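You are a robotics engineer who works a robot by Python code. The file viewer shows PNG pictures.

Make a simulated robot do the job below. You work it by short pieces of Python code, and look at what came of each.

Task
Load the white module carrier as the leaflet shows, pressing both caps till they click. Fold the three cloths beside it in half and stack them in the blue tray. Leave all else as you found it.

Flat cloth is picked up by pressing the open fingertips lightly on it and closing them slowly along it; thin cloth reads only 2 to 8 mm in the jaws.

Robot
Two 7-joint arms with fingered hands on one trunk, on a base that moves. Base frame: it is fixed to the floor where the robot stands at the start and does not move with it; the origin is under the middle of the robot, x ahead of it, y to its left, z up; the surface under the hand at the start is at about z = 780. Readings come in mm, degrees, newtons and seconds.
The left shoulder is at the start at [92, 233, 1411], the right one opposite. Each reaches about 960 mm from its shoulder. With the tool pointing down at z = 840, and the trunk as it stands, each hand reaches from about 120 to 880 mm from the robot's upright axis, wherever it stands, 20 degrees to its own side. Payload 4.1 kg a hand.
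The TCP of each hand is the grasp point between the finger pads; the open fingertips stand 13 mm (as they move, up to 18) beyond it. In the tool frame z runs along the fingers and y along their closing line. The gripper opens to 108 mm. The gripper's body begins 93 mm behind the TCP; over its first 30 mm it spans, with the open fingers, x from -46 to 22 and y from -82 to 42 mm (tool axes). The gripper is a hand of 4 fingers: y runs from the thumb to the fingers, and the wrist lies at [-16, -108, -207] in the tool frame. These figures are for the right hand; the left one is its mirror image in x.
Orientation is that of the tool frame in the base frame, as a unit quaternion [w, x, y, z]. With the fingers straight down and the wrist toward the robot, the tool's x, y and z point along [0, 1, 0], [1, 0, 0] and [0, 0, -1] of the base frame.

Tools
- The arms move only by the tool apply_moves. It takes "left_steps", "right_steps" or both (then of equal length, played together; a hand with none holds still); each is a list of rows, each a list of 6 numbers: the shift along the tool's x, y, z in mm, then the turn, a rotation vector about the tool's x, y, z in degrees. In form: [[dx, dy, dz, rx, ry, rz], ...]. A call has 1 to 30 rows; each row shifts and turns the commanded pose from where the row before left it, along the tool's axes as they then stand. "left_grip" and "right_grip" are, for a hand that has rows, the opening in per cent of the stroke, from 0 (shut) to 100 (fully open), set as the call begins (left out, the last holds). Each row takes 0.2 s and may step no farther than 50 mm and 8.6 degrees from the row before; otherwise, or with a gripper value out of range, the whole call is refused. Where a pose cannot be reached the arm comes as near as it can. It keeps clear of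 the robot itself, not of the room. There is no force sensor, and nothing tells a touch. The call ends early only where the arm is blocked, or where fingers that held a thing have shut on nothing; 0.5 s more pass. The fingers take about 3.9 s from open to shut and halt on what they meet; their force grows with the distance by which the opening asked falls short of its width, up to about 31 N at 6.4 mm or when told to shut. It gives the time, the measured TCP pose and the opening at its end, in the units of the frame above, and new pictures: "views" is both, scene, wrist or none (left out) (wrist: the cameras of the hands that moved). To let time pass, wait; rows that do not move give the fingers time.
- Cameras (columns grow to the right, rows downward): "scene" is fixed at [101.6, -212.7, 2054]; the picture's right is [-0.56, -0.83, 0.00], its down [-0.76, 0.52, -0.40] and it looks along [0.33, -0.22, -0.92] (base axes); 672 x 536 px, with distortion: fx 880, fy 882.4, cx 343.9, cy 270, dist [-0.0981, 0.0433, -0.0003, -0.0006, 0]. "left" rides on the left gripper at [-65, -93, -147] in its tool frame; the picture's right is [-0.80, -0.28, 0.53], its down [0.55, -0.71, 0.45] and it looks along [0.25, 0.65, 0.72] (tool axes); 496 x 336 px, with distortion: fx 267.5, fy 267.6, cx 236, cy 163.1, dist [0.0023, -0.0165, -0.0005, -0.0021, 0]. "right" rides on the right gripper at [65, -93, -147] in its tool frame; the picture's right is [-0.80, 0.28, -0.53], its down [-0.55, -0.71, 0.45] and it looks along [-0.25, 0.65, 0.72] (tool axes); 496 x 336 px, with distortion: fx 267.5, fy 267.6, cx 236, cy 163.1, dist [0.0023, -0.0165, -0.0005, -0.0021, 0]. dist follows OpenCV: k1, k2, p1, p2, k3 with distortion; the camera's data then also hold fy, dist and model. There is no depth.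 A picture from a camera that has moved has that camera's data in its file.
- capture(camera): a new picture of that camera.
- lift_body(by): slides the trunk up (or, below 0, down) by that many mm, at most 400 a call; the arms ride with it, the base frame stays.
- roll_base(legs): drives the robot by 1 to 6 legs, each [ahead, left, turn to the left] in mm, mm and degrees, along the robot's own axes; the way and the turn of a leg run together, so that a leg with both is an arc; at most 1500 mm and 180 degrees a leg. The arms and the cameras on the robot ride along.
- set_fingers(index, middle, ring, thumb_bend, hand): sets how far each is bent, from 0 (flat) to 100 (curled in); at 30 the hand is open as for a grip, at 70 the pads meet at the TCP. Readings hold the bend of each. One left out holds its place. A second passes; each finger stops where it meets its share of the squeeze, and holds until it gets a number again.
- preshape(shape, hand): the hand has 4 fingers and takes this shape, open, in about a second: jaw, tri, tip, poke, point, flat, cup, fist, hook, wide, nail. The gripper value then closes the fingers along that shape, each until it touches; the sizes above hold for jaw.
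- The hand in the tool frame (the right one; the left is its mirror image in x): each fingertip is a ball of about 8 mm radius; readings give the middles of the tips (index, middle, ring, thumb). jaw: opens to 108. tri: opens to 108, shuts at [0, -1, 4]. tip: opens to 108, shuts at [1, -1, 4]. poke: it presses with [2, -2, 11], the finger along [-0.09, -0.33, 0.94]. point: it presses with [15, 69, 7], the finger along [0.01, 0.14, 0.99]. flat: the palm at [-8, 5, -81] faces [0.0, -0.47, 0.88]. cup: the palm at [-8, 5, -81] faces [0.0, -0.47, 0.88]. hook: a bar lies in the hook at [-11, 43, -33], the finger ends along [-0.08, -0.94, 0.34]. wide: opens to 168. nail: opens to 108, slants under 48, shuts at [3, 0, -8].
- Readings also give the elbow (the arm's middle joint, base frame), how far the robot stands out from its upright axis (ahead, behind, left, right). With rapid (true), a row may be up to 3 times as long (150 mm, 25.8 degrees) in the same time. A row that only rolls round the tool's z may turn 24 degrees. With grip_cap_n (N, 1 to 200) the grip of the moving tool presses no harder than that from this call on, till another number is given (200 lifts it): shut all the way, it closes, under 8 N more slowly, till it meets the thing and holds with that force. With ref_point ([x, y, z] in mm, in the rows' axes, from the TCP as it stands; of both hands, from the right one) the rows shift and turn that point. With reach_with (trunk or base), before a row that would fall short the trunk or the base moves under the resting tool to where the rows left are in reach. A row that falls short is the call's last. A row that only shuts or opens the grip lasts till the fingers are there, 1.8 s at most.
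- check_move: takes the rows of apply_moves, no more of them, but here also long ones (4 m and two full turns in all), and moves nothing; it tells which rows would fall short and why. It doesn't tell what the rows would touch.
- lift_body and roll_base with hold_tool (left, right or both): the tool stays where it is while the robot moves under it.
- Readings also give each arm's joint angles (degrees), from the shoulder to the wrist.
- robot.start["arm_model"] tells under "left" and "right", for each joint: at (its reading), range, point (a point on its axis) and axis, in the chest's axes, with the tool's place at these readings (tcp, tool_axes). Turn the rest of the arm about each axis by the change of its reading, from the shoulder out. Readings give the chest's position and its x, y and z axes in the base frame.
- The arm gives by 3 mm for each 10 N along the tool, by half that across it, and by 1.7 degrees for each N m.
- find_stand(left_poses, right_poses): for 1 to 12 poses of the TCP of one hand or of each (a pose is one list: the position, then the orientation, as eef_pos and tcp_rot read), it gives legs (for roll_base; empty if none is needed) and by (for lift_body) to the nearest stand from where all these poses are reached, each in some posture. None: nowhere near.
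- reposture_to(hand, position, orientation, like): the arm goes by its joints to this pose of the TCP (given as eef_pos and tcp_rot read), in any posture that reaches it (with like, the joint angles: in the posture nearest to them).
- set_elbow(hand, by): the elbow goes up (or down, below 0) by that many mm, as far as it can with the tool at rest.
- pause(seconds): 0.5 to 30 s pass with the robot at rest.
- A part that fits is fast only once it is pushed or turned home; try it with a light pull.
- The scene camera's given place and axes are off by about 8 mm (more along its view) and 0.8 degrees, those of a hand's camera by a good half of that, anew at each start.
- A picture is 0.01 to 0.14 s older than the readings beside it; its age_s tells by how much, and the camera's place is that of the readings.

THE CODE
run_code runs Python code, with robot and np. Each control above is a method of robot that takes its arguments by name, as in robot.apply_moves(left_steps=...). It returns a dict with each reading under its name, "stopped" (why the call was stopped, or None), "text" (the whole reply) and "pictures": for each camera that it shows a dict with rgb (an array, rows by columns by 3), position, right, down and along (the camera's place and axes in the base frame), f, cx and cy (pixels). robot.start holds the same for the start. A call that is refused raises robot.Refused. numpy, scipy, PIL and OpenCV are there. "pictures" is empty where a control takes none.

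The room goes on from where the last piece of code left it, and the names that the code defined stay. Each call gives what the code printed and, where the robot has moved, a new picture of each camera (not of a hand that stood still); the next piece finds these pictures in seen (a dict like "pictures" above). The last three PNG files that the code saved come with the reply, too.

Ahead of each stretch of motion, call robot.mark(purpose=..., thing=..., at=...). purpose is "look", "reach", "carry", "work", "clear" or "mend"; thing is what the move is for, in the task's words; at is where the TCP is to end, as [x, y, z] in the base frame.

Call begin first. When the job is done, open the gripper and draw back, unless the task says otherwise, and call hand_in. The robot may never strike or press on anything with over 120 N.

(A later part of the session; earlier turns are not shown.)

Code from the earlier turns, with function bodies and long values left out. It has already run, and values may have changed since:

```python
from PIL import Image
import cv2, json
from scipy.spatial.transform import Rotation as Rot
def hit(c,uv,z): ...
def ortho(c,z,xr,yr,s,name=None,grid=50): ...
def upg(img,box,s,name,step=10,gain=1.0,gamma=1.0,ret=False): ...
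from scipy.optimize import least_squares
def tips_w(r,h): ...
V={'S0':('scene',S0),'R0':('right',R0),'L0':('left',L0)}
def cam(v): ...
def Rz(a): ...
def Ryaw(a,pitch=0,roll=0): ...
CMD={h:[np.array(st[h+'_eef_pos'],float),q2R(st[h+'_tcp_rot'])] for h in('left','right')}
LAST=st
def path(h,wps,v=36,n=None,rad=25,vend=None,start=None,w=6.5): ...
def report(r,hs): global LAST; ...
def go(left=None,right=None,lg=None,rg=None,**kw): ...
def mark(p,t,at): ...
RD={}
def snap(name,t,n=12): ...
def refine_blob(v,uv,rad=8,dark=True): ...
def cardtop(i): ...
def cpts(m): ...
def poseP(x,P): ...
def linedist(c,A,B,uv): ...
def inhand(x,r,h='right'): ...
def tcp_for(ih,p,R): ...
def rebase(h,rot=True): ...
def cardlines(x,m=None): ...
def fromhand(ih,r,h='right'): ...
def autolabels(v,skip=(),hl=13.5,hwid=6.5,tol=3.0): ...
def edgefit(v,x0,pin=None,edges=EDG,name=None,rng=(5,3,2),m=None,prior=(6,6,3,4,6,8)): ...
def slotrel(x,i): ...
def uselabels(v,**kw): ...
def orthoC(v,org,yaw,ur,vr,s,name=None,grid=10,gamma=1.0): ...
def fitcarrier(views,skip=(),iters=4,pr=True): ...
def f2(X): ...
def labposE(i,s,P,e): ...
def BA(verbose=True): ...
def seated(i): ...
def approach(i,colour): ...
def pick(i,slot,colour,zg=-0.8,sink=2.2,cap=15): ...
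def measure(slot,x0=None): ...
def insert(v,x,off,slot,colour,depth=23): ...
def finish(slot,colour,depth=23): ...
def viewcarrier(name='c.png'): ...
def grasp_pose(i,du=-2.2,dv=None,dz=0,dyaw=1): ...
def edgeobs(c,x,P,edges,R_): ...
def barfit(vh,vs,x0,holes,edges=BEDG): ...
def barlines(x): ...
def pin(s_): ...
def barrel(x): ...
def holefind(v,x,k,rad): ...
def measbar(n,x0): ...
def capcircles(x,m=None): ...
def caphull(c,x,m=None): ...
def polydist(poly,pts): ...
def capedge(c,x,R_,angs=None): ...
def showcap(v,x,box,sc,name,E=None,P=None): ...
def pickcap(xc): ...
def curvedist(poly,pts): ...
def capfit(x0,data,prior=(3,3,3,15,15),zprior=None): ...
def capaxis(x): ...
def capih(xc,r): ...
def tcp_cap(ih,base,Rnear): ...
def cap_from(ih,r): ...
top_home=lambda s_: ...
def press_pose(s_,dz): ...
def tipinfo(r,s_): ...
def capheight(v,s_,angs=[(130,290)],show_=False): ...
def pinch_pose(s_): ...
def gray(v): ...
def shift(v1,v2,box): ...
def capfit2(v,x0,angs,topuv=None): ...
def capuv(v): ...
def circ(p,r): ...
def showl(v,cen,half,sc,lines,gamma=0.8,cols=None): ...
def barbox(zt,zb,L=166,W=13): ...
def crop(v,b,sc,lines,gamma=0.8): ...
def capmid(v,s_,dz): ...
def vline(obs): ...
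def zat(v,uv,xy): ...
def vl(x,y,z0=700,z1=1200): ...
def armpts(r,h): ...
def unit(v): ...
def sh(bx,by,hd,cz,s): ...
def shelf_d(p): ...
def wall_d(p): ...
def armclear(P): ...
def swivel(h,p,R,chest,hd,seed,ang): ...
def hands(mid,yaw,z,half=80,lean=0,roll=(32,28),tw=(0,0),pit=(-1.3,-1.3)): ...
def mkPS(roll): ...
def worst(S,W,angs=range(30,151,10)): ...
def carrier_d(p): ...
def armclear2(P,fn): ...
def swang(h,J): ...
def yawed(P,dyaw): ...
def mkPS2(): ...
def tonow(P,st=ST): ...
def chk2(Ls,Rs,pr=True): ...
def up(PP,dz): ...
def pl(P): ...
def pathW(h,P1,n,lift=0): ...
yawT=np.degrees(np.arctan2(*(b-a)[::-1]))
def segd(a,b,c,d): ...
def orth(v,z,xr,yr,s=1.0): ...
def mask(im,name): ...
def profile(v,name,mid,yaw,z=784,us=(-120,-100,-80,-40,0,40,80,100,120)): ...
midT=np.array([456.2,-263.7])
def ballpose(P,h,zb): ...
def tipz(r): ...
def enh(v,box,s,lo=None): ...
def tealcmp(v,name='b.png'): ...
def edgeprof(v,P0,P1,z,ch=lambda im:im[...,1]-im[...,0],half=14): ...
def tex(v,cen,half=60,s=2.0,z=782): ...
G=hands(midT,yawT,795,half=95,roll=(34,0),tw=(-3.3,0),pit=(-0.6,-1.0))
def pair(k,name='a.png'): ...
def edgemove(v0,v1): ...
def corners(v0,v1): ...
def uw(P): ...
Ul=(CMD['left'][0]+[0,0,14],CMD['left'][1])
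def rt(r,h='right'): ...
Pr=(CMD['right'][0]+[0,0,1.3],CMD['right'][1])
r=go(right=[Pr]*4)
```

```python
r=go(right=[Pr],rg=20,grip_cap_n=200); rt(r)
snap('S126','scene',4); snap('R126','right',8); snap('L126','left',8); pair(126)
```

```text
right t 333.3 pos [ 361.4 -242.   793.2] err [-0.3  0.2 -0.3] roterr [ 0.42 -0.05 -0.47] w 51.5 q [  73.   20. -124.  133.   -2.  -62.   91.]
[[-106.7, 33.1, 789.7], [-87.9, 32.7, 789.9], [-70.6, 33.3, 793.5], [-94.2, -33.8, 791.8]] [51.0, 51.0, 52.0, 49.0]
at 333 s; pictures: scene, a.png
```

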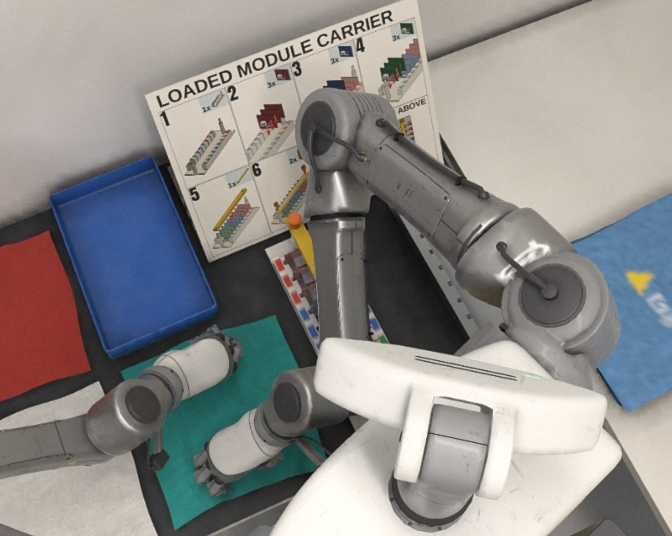

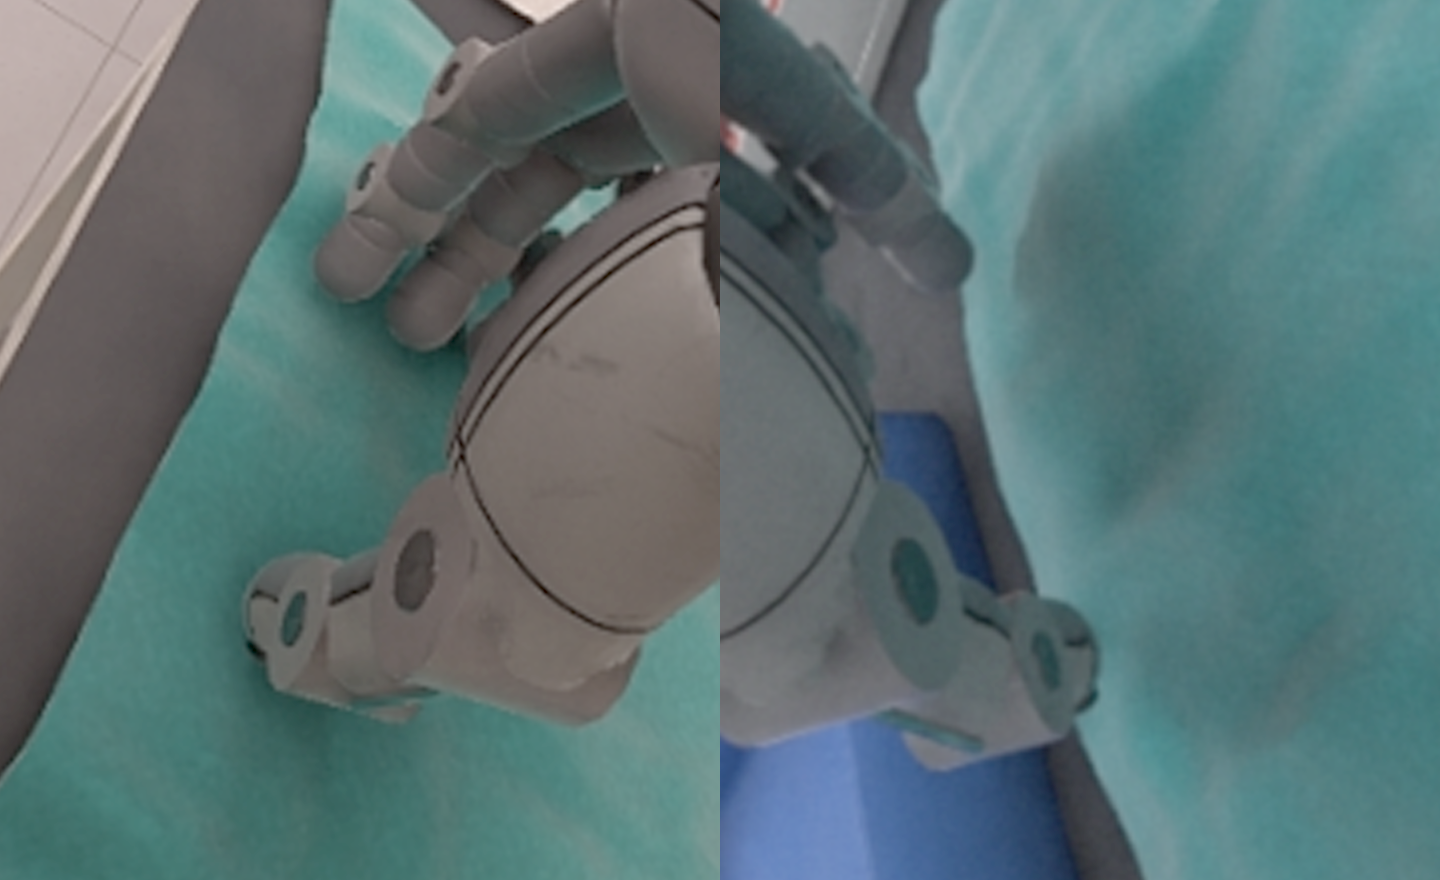

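```python
Pr=(CMD['right'][0]+[0,0,1.6],CMD['right'][1])
r=go(right=[Pr]*3); rt(r)
snap('S127','scene',4); snap('R127','right',8); snap('L127','left',8); pair(127); print(r['right_fingertips'])
```

```text
right t 334.0 pos [ 360.9 -242.2  794.7] err [-0.8  0.  -0.4] roterr [ 0.53 -0.06 -0.36] w 50.9 q [  73.   20. -124.  133.   -2.  -62.   91.]
[[-107.1, 32.8, 791.2], [-88.3, 32.4, 791.4], [-71.0, 32.9, 794.9], [-94.7, -34.1, 793.3]] [52.0, 51.0, 52.0, 49.0]
[[9.2, 33.1, 3.8], [-9.6, 32.6, 3.6], [-26.9, 33.0, 0.1], [-2.8, -33.9, 1.1]]
at 334 s; pictures: scene, a.png
```

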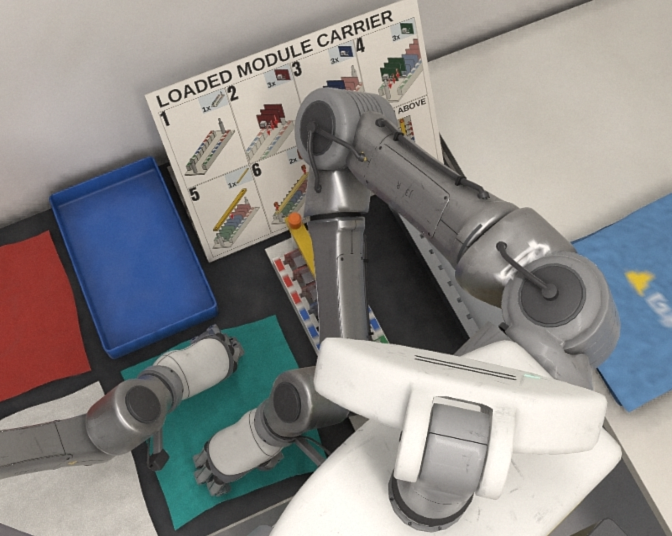

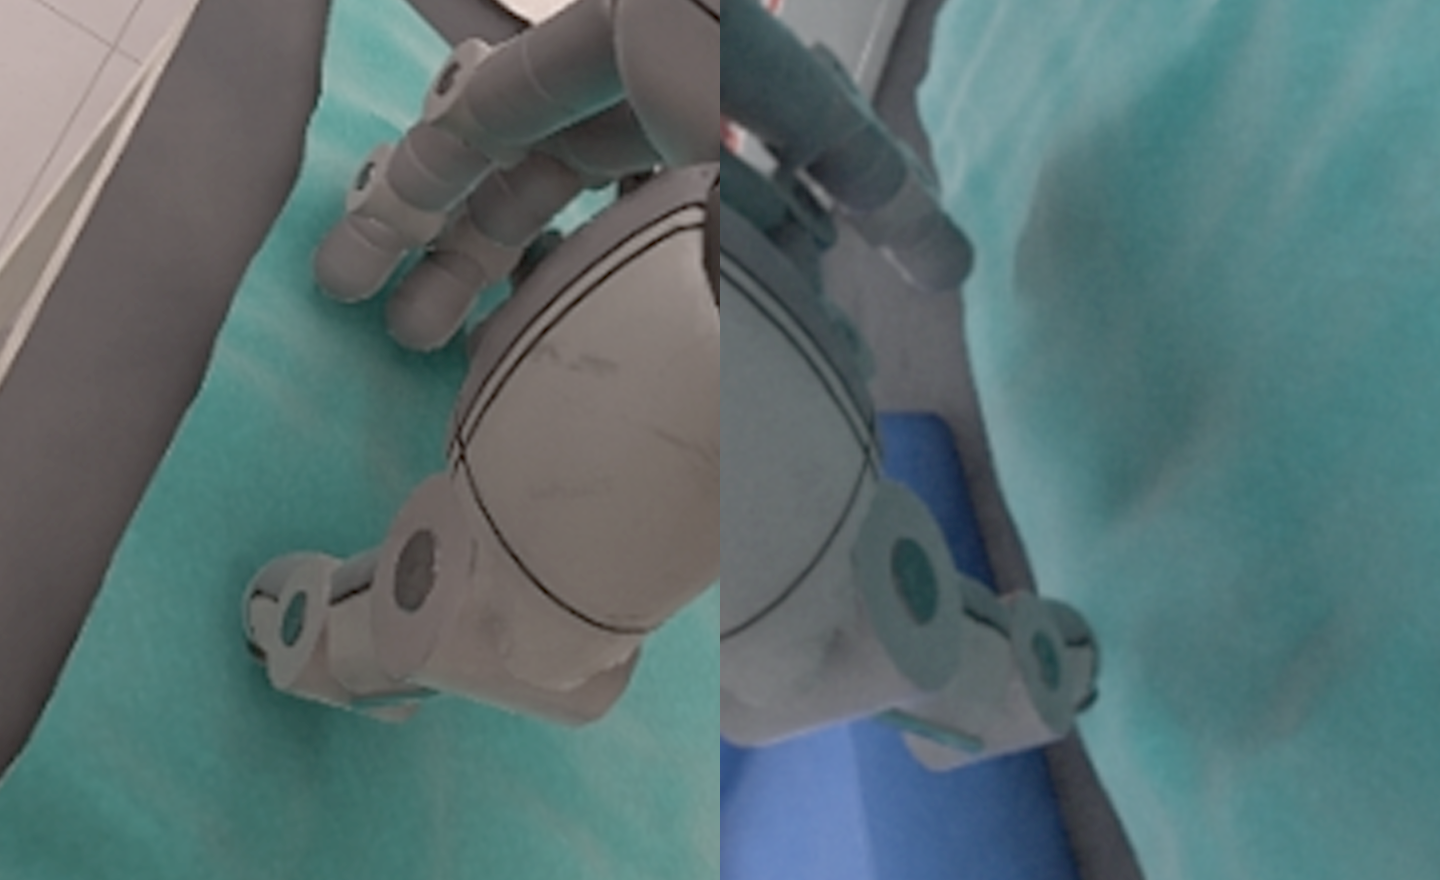

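```python
Pr=(CMD['right'][0]+[0,0,8],CMD['right'][1])
r=go(right=path('right',[Pr],n=3)); rt(r)
snap('S128','scene',4); snap('R128','right',8); snap('L128','left',8); pair(128); print(corners('S119','S128')); tealcmp('S128')
```

```text
right t 337.0 pos [ 361.4 -242.5  802.7] err [-0.3 -0.3 -0.4] roterr [ 0.42 -0.05 -0.36] w 50.9 q [  74.   21. -123.  134.   -1.  -62.   91.]
[[-106.5, 32.6, 799.2], [-87.7, 32.2, 799.4], [-70.4, 32.7, 803.0], [-94.1, -34.3, 801.3]] [52.0, 51.0, 52.0, 49.0]
[('FL', [4.6, 1.4]), ('FR', [0.2, -0.2]), ('NL', [-0.0, 0.0])]
at 337 s; pictures: scene, right, a.png, b.png
```

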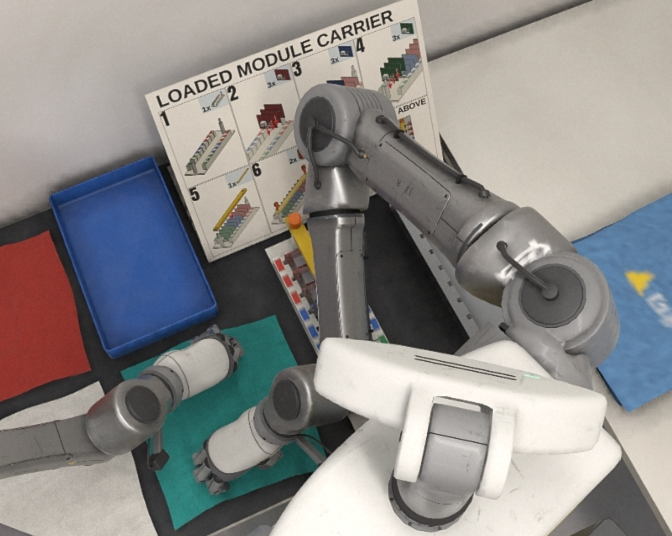

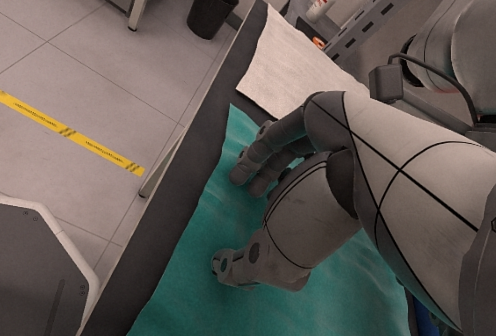

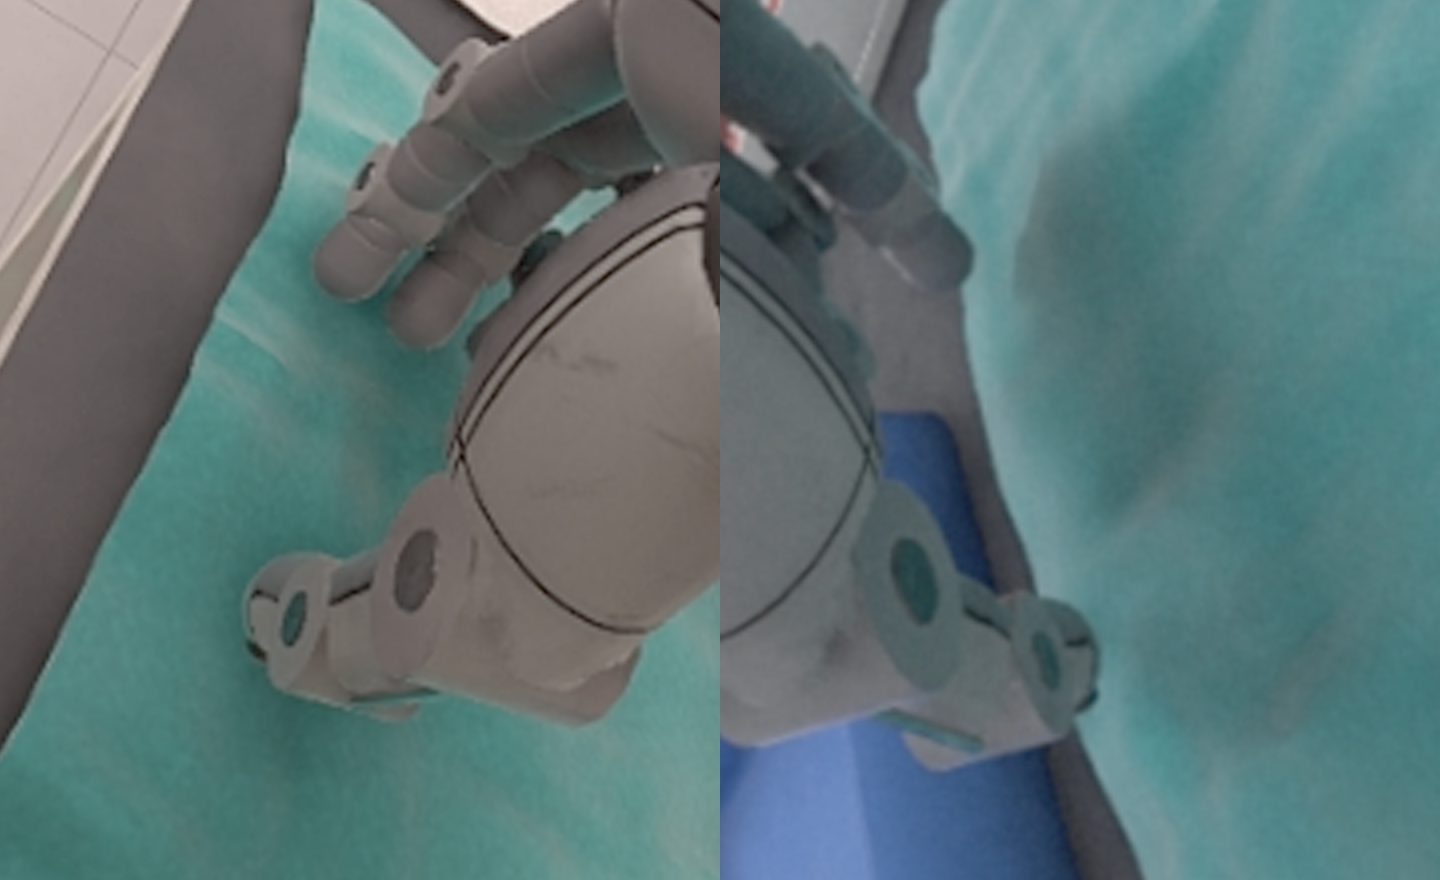

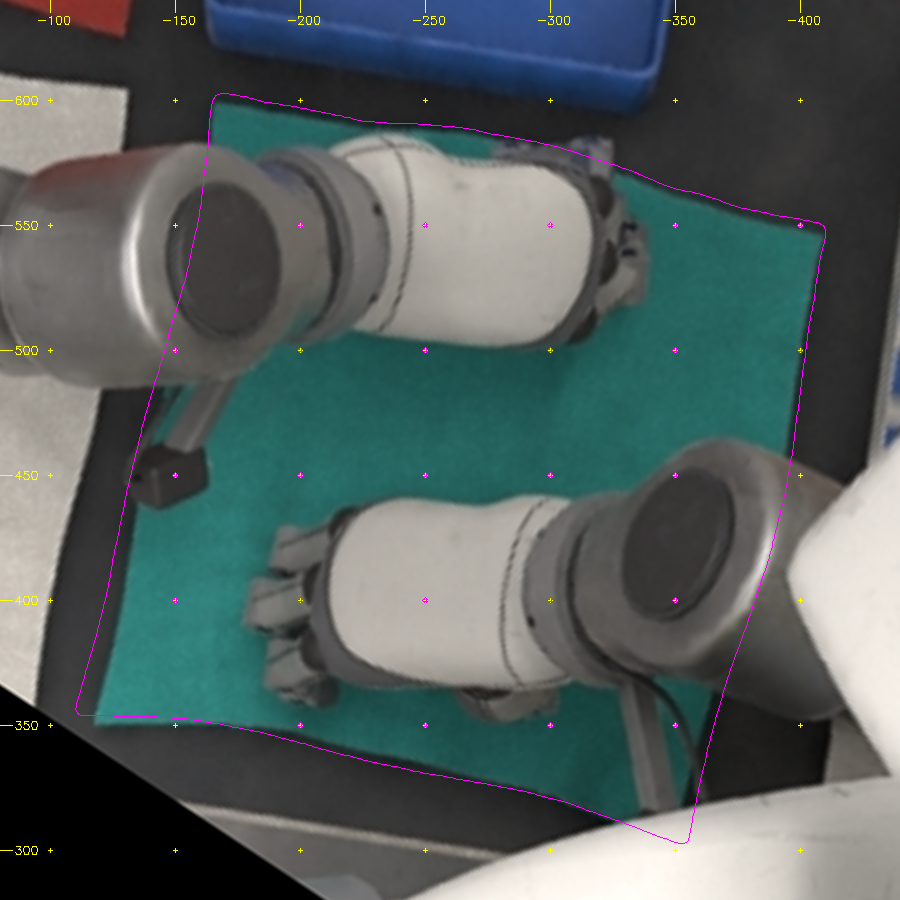

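```python
import time
def film(cams,n,dt):
    out=[]
    for i in range(n):
        fr={}
        for c_ in cams:
            r_=robot.capture(camera=c_); fr[c_]=r_['pictures'][c_]; fr['r']=r_
        out.append(fr); time.sleep(dt)
    return out
rebase('right',False)
Rg=G[1][1]; pg=CMD['right'][0].copy(); pg[:2]+=(Rz(yawT)@[-1.0,-2.5,0])[:2]
mark('mend','teal cloth',[pg[0],pg[1],793.2])
r=go(right=[(pg,Rg)],rg=80); rt(r)
pg[2]=793.1
r=go(right=path('right',[(pg,Rg)],n=4)); rt(r)
snap('S129','scene',4); snap('R129','right',6)
r=go(right=[(pg+[0,0,0.05],Rg)],rg=0); rt(r)
F=film(['right'],10,0.22)
print([(f['r'].get('time_s'),f['r'].get('right_gripper_width')) for f in F])
ims=[upg(f['right']['rgb'],np.array([160,110,320,320]),2,None,0,ret=True,gamma=0.6) for f in F]
Image.fromarray(np.vstack([np.hstack(ims[:5]),np.hstack(ims[5:])])).save('a.png')
report(F[-1]['r'],['right']); rt(F[-1]['r'])
snap('S130','scene',4); snap('R130','right',6); tealcmp('S130')
```

```text
right t 337.9 pos [ 359.8 -244.3  802.6] err [-0.07  0.41 -0.1 ] roterr [ 0.53 -0.06 -0.36] w 78.7 q [  74.   21. -123.  134.   -1.  -63.   91.]
[[-107.5, 43.8, 799.1], [-88.9, 45.1, 797.3], [-71.5, 45.5, 802.8], [-93.9, -49.4, 799.8]] [41.0, 41.0, 41.0, 42.0]
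right t 338.9 pos [ 359.5 -245.   793.5] err [-0.37 -0.29  0.4 ] roterr [ 0.42 -0.05 -0.47] w 86.6 q [  73.   21. -124.  133.   -2.  -62.   91.]
[[-107.5, 47.2, 789.8], [-88.2, 46.4, 789.6], [-72.5, 47.5, 793.7], [-91.3, -53.7, 790.4]] [38.0, 38.0, 38.0, 38.0]
right t 343.0 pos [ 359.  -244.7  794.6] err [-0.87  0.01  1.45] roterr [ 0.43  0.07 -0.47] w 0.0 q [  73.   21. -124.  133.   -2.  -62.   91.]
[[-109.2, -1.3, 790.4], [-91.1, 0.5, 790.3], [-71.7, -2.7, 793.5], [-99.3, -11.5, 792.0]] [70.0, 71.0, 71.0, 70.0]
[(None, None), (None, None), (None, None), (None, None), (None, None), (None, None), (None, None), (None, None), (None, None), (None, None)]
Traceback (most recent call last):
  File "code163", line 22, in <module>
    report(F[-1]['r'],['right']); rt(F[-1]['r'])
    ~~~~~~^^^^^^^^^^^^^^^^^^^^^^
  File "code10", line 32, in report
    p=np.array(r[h+'_eef_pos']); R=q2R(r[h+'_tcp_rot'])
               ~^^^^^^^^^^^^^^
KeyError: 'right_eef_pos'
at 343 s; pictures: scene, right, a.png
```

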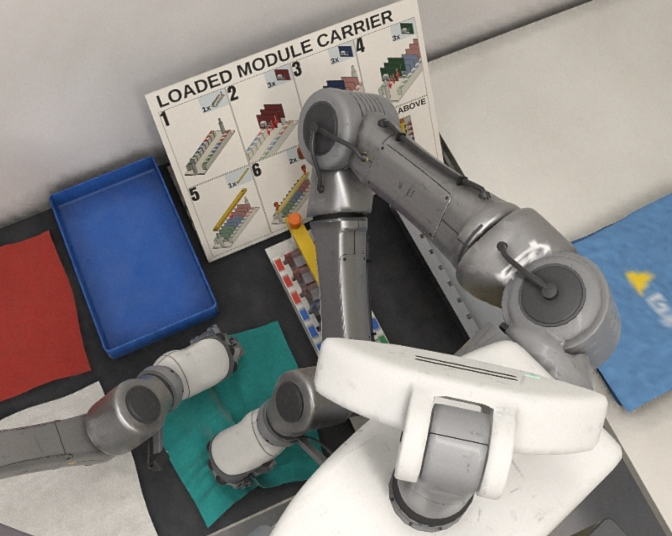

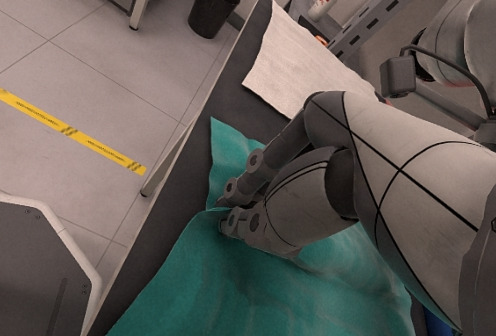

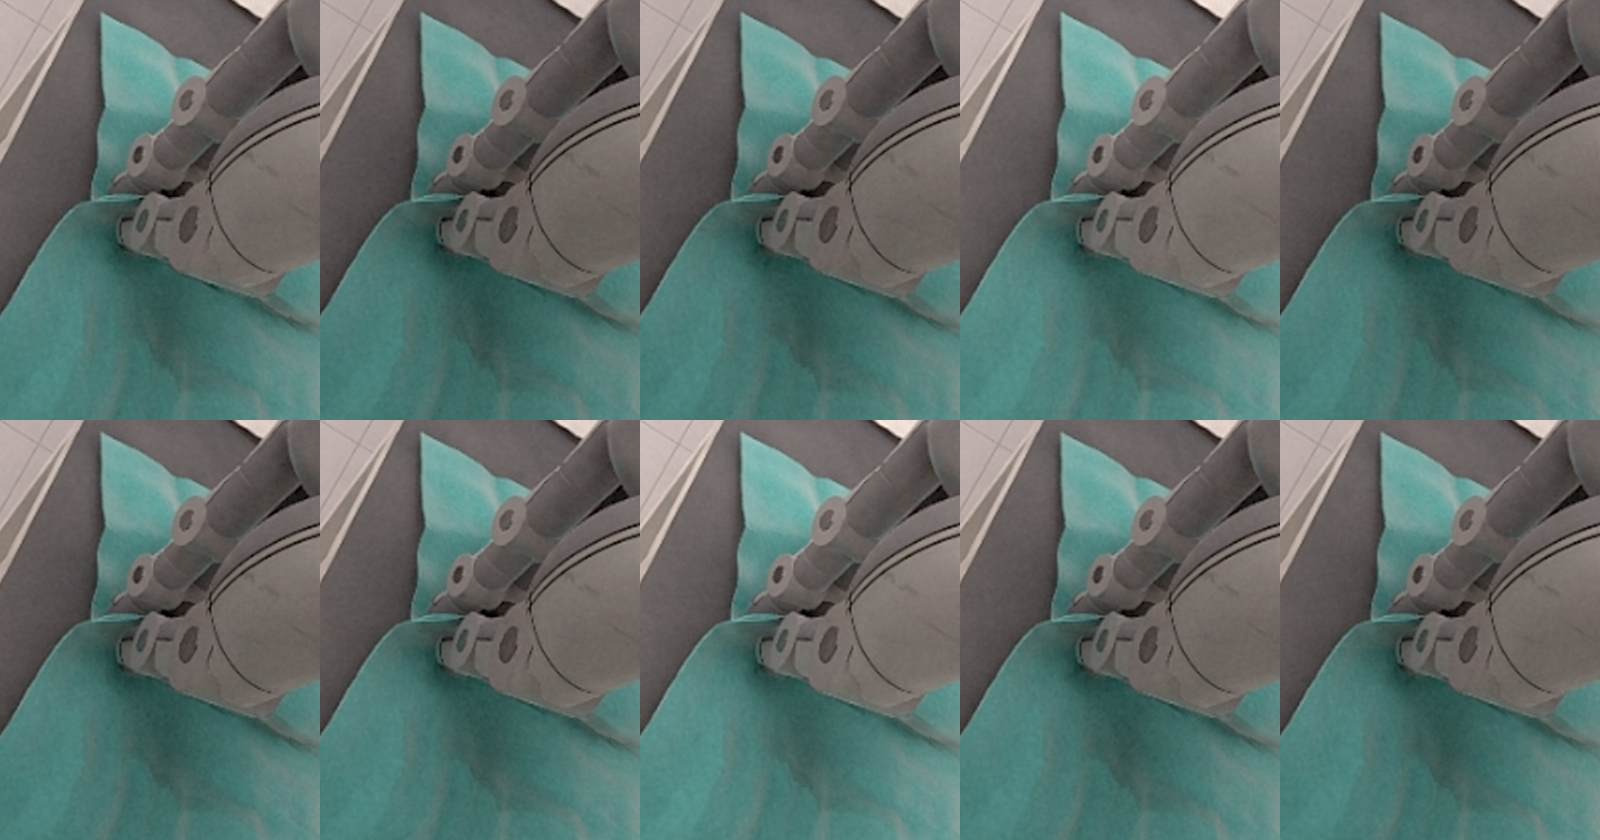

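```python
snap('S130','scene',6); snap('R130','right',8); snap('L130','left',8); tealcmp('S130')
Image.fromarray(np.hstack([upg(V['R130'][1]['rgb'],np.array([100,80,420,336]),3,None,0,ret=True,gamma=0.6),upg(V['L130'][1]['rgb'],np.array([176,0,496,336]),3,None,0,ret=True,gamma=0.6)[:768]])).save('a.png')
print(LAST['right_fingertips'])
```

```text
Traceback (most recent call last):
  File "code164", line 3, in <module>
    print(LAST['right_fingertips'])
          ~~~~^^^^^^^^^^^^^^^^^^^^
KeyError: 'right_fingertips'
at 343 s; pictures: b.png, a.png
```

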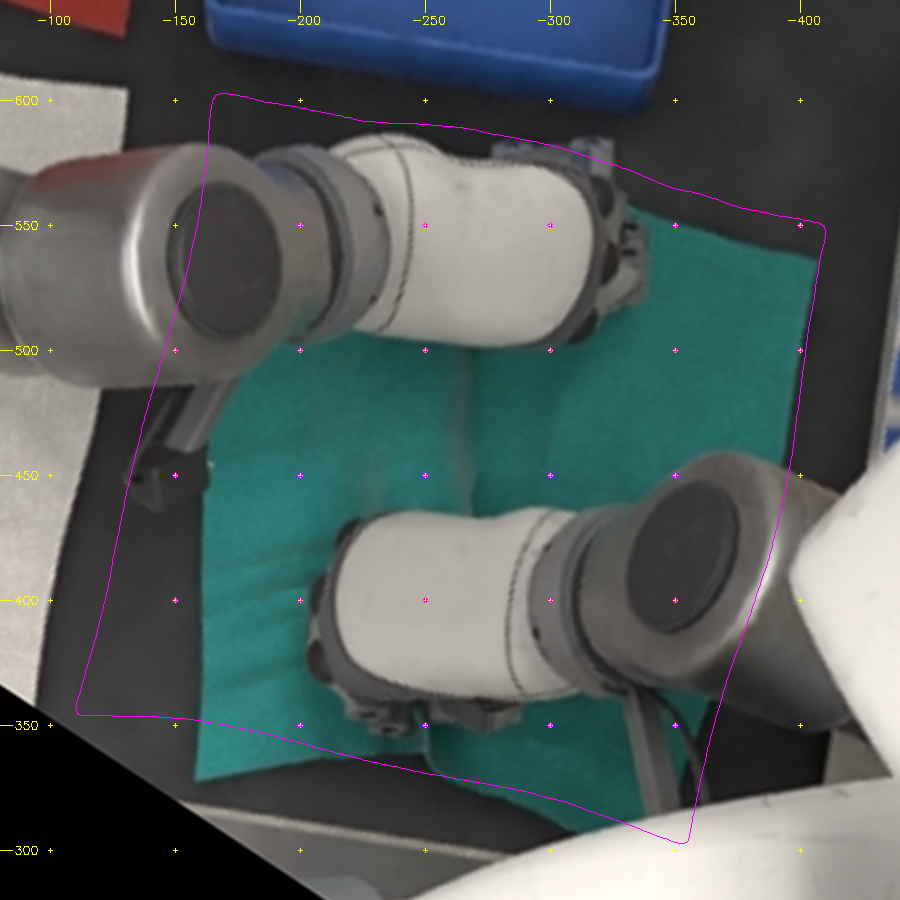

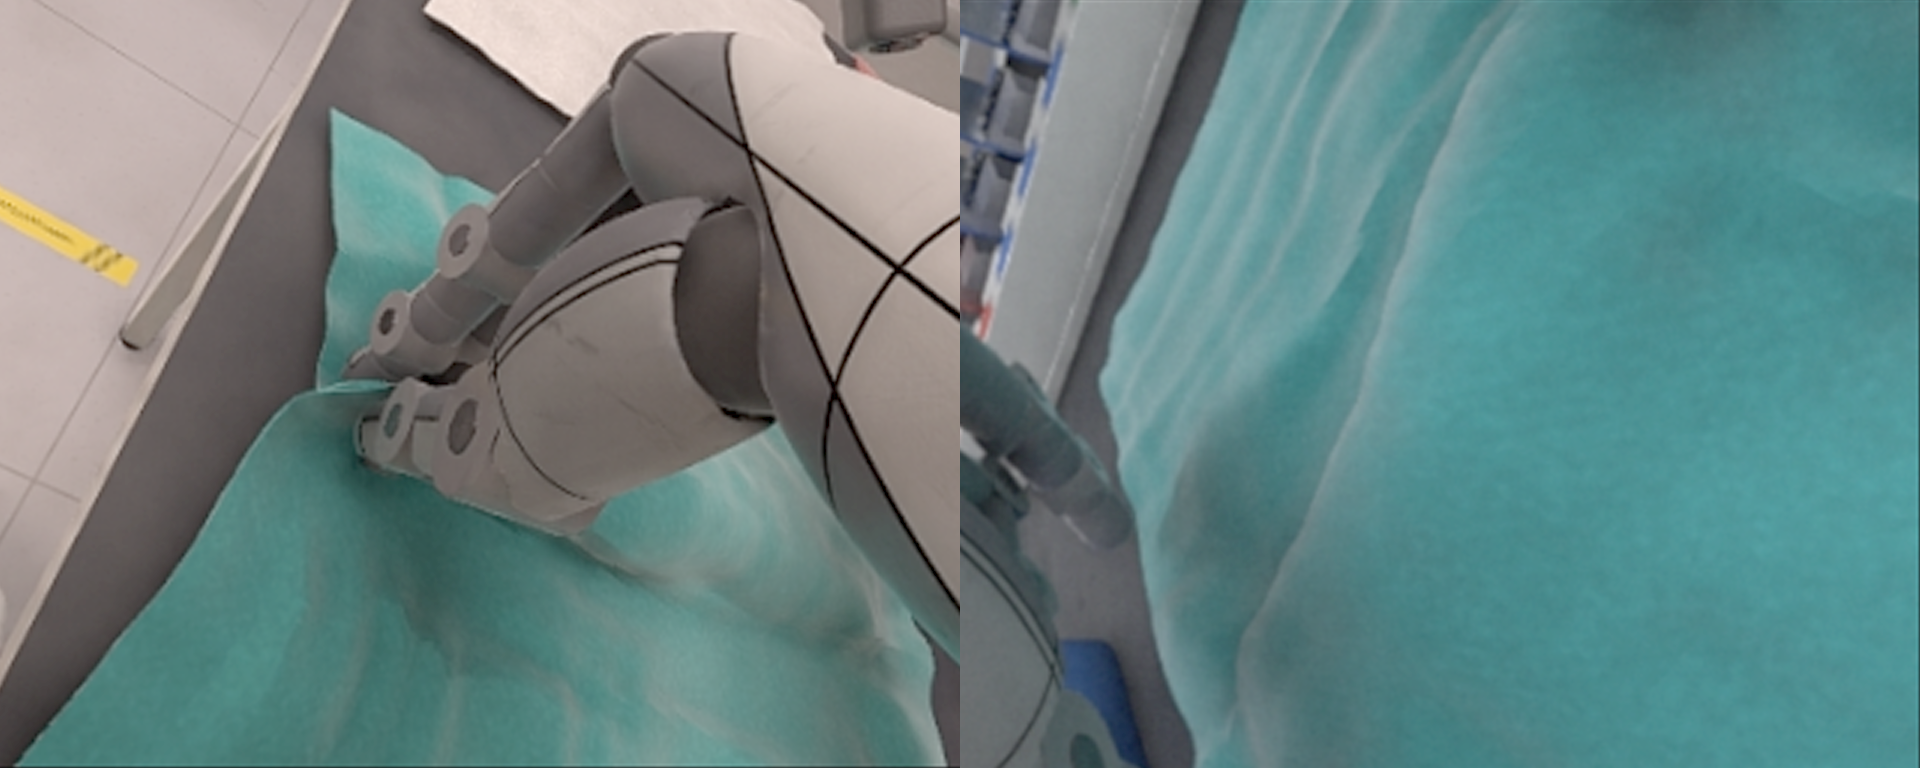

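```python
LAST=r
for v in ('S130','R130','L130'): RD[v]=r
def outline(v,name,z,xr,yr):
    im,X,Y=orth(v,z,xr,yr,2.0); m=mask(im,name)
    dark=(im.max(2)<75)&(im.max(2)>25)&(im.max(2)-im.min(2)<14)
    ed=m&(cv2.dilate((~m).astype(np.uint8),np.ones((3,3)))>0)&(cv2.blur(dark.astype(np.float32),(11,11))>0.2)
    return np.c_[X[ed],Y[ed]]
O0=outline('S98','teal',783,(280,640),(-440,-80))
def showpts(v,sets,name,xr=(280,640),yr=(-440,-80),s=2.5,z=783,gam=1.0):
    im=ortho(cam(v),z,xr,yr,s,None); im=(255*(im/255.)**gam).astype(np.uint8)
    for P,col in sets:
        for p in np.atleast_2d(P): cv2.circle(im,(int((yr[1]-p[1])*s),int((xr[1]-p[0])*s)),1 if len(P)>20 else 4,col,-1)
    if name: Image.fromarray(im).save(name)
    return im
from scipy.spatial import cKDTree
O1=outline('S130','teal',783,(280,640),(-440,-80))
UW0=(O0-midT)@Rz(yawT)[:2,:2]; UW1=(O1-midT)@Rz(yawT)[:2,:2]
def rigidfit(A,B,x0):
    T=cKDTree(A)
    def f(x): return T.query((B-x[:2]-midT)@Rz(x[2])[:2,:2]+midT)[0]
    s=least_squares(f,x0,loss='cauchy',f_scale=1.5); return s.x,np.median(s.fun)
def app(x,P): return (np.atleast_2d(P)-midT)@Rz(x[2])[:2,:2].T+midT+x[:2]
xl,el=rigidfit(O0[UW0[:,1]>20],O1[UW1[:,1]>30],[-15,-30,10.]); xr_,er=rigidfit(O0[UW0[:,1]<-20],O1[(UW1[:,1]<-40)&(UW1[:,0]>-40)],[-12,3,0.]); print(xl,el,xr_,er)
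tp=tips_w(r,'right')
showpts('S130',[(app(xl,O0[UW0[:,1]>40]),(255,0,255)),(app(xr_,O0[UW0[:,1]<-10]),(255,255,0)),(tp[:,:2],(255,0,0)),(tips_w(r,'left')[[0,3],:2],(255,0,0))],'a.png')
showpts('L130',[(app(xl,O0[UW0[:,1]>40]),(255,0,255)),(app(xr_,O0[UW0[:,1]<-10]),(255,255,0))],'b.png',gam=0.6)
showpts('R130',[(app(xl,O0[UW0[:,1]>40]),(255,0,255)),(app(xr_,O0[UW0[:,1]<-10]),(255,255,0))],'c.png',gam=0.6)
```

```text
[  1.66 -24.38  11.39] 0.40541125463953503 [-10.86   4.84  -1.06] 0.20964674953732376
at 343 s; pictures: a.png, b.png, c.png
```

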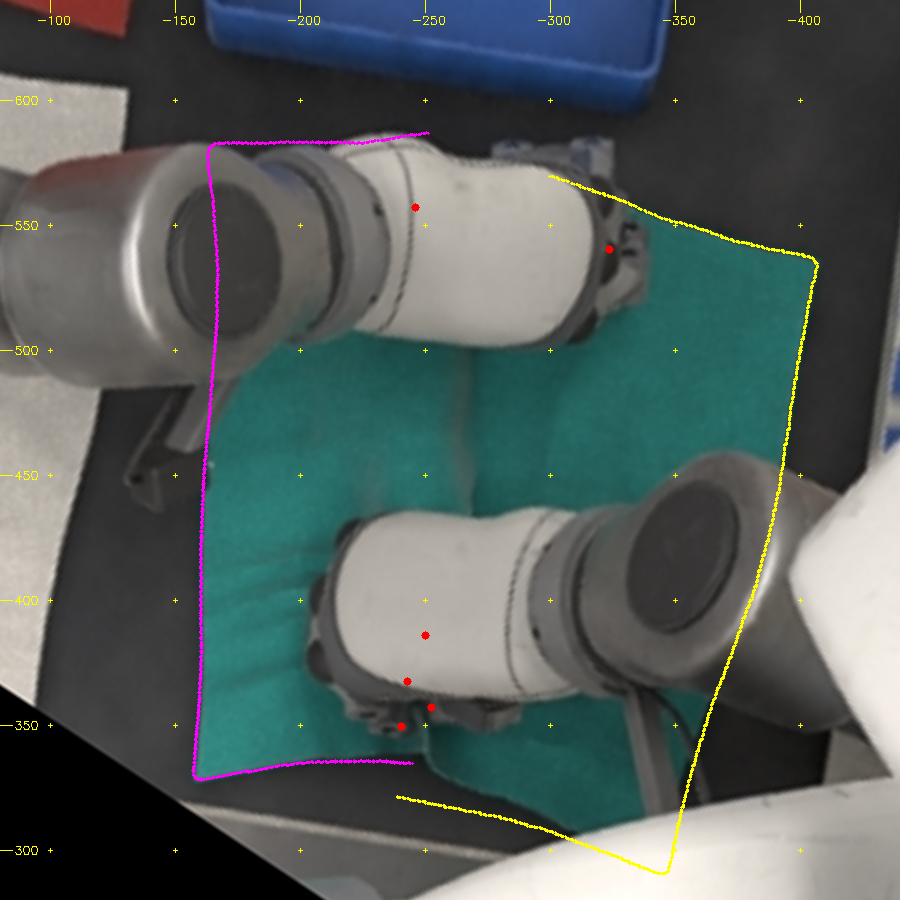

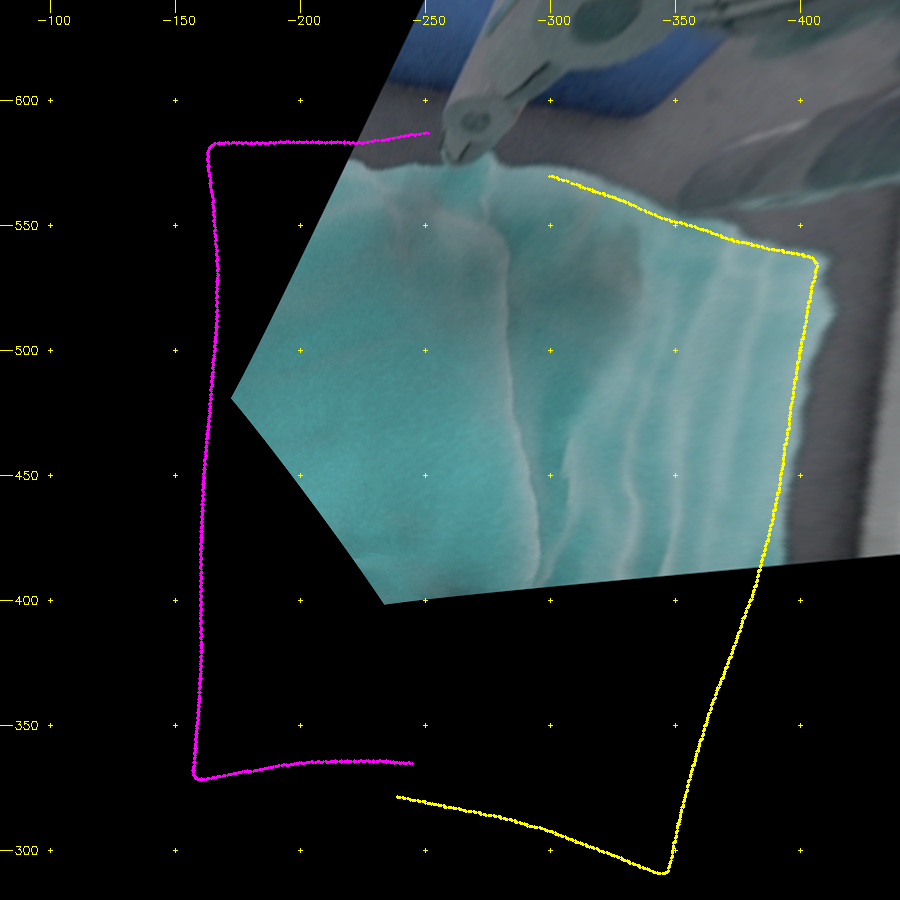

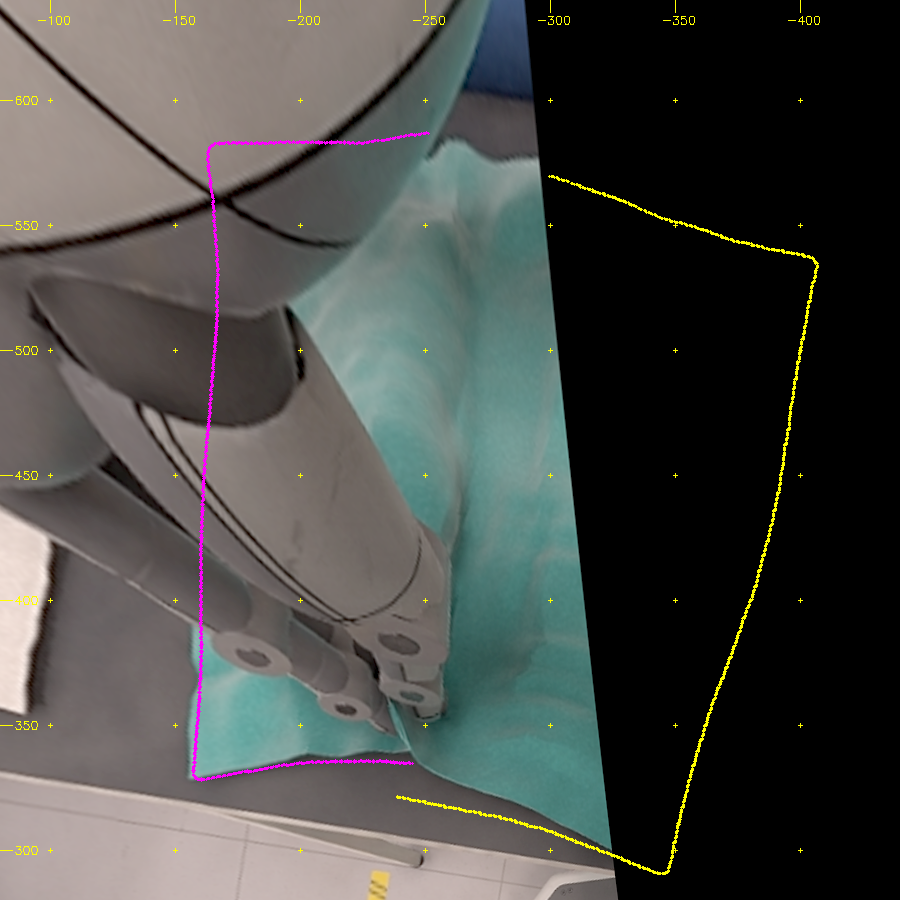

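```python
def handR(h,yaw,roll,pit=0):
    w_=Rz(yaw)[:,1]; return Rot.from_rotvec(-w_*np.radians(roll)).as_matrix()@Ryaw(yaw-90 if h=='left' else yaw+90,pit)
RLg=handR('left',-6,32,0)
IDX={'left':np.array([-9.2,48,4.2]),'right':np.array([9.2,48,4.5])}
def tcp_for(h,R,xy,zb): return np.r_[xy[0],xy[1],zb-(R@IDX[h])[2]]
pl_=tcp_for('left',RLg,(533,-264),812); print(pl_)
mark('reach','teal cloth',tcp_for('left',RLg,(533,-264),789.5))
rebase('left',False)
r=go(left=path('left',[(CMD['left'][0]+[-3,5,13],RLg),(pl_,RLg)],n=4))
r=robot.preshape(shape='jaw',hand='left'); report(r,['left'])
pl_=tcp_for('left',RLg,(533,-264),797)
r=go(left=path('left',[(pl_,RLg)],n=6),lg=76); print(tips_w(r,'left').round(1).tolist(),r['left_fingertips'],r['left_elbow'])
snap('L131','left',8); snap('S131','scene',4); snap('R131','right',6)
```

```text
[ 533.   -264.    820.44]
left t 344.4 pos [ 533.  -263.6  820.3] err [ 0.    0.4  -0.14] roterr [0.18 0.32 0.02] w 66.7 q [  82.   47. -131.  123.  -36.  -30.   69.]
left t 345.3 pos [ 533.  -263.6  820.4] err [ 0.    0.4  -0.04] roterr [0.18 0.32 0.02] w 101.1 q [  82.   47. -131.  123.  -36.  -30.   69.]
left t 347.0 pos [ 533.5 -263.5  805.7] err [0.5  0.5  0.26] roterr [0.18 0.32 0.02] w 83.2 q [  80.   46. -131.  121.  -38.  -30.   70.]
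[[523.7, -310.8, 796.4], [538.5, -314.3, 807.3], [551.6, -314.8, 820.2], [544.2, -216.2, 806.1]] [[-9.0, 48.1, 5.2], [9.6, 50.0, 4.0], [27.5, 49.1, 0.1], [5.0, -48.2, 2.9]] [472.0, 104.0, 1210.0]
at 347 s; pictures: scene, left
```

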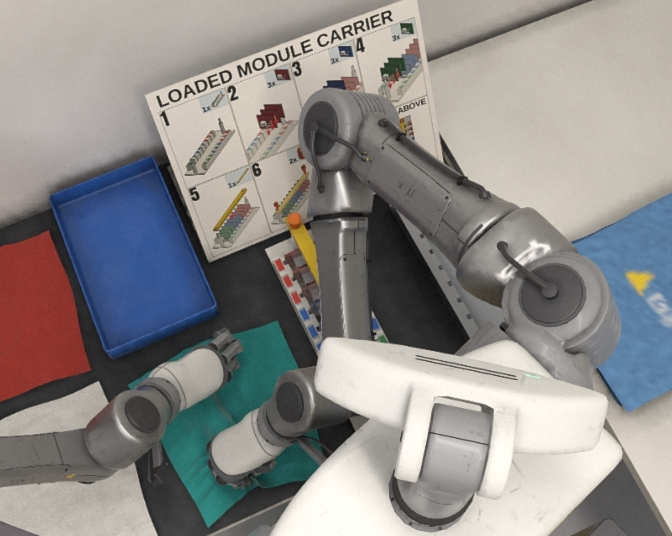

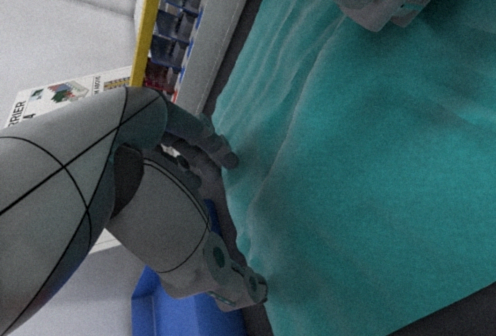

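```python
print('FL',hit(cam('S131'),(129.5,385),783),'left edge',hit(cam('L131'),(400,336),783),hit(cam('L131'),(495,280),783))
RLg2=RLg@Rz(-3)
pl_=tcp_for('left',RLg2,(532,-265),789.6)
mark('work','teal cloth',pl_)
r=go(left=path('left',[(pl_,RLg2)],n=3)); print(tips_w(r,'left').round(1).tolist())
```

```text
FL [ 571.8  -167.07  783.  ] left edge [ 494.24 -167.38  783.  ] [ 451.24 -166.1   783.  ]
left t 348.1 pos [ 532.4 -264.5  797.1] err [0.4 0.5 0.4] roterr [ 0.11  0.38 -0.1 ] w 83.2 q [  77.   46. -130.  120.  -39.  -32.   71.]
[[524.8, -312.5, 789.2], [539.7, -314.9, 800.2], [552.8, -314.5, 813.0], [541.0, -216.7, 796.0]]
at 348 s; pictures: scene, left
```

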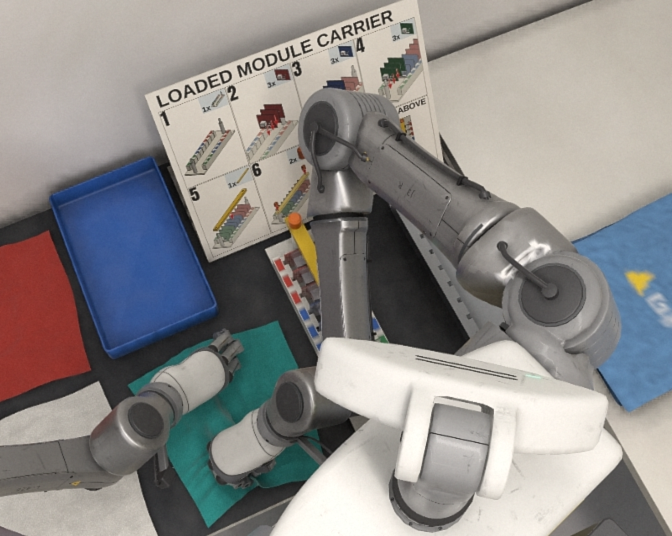

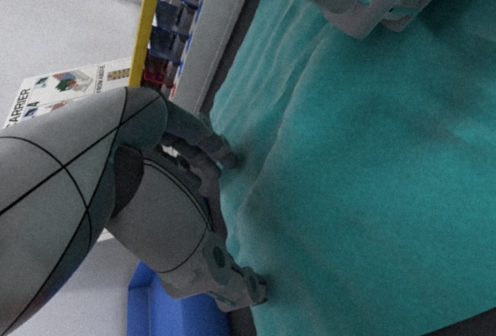

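```python
pl_=pl_+[0,0,-0.7]
r=go(left=[(pl_,RLg2)],lg=0); print(tips_w(r,'left').round(1).tolist(),r['left_fingertips'])
snap('L132','left',8); snap('S132','scene',6); snap('R132','right',6); tealcmp('S132')
Image.fromarray(np.hstack([upg(V['R132'][1]['rgb'],np.array([150,80,470,336]),3,None,0,ret=True,gamma=0.6),upg(V['L132'][1]['rgb'],np.array([176,80,496,336]),3,None,0,ret=True,gamma=0.6)[:768]])).save('a.png')
```

```text
left t 351.8 pos [ 531.9 -267.   799.3] err [-0.1 -2.   3.3] roterr [-0.33  0.4  -0.22] w 0.0 q [  77.   46. -129.  120.  -39.  -32.   71.]
[[527.8, -280.3, 788.4], [543.3, -269.4, 799.7], [554.6, -268.5, 813.5], [534.0, -261.5, 793.8]] [[-8.9, 13.1, 7.8], [9.9, 1.7, 5.9], [26.8, 0.6, 0.2], [-1.3, -5.8, 5.4]]
at 352 s; pictures: scene, left, b.png, a.png
```

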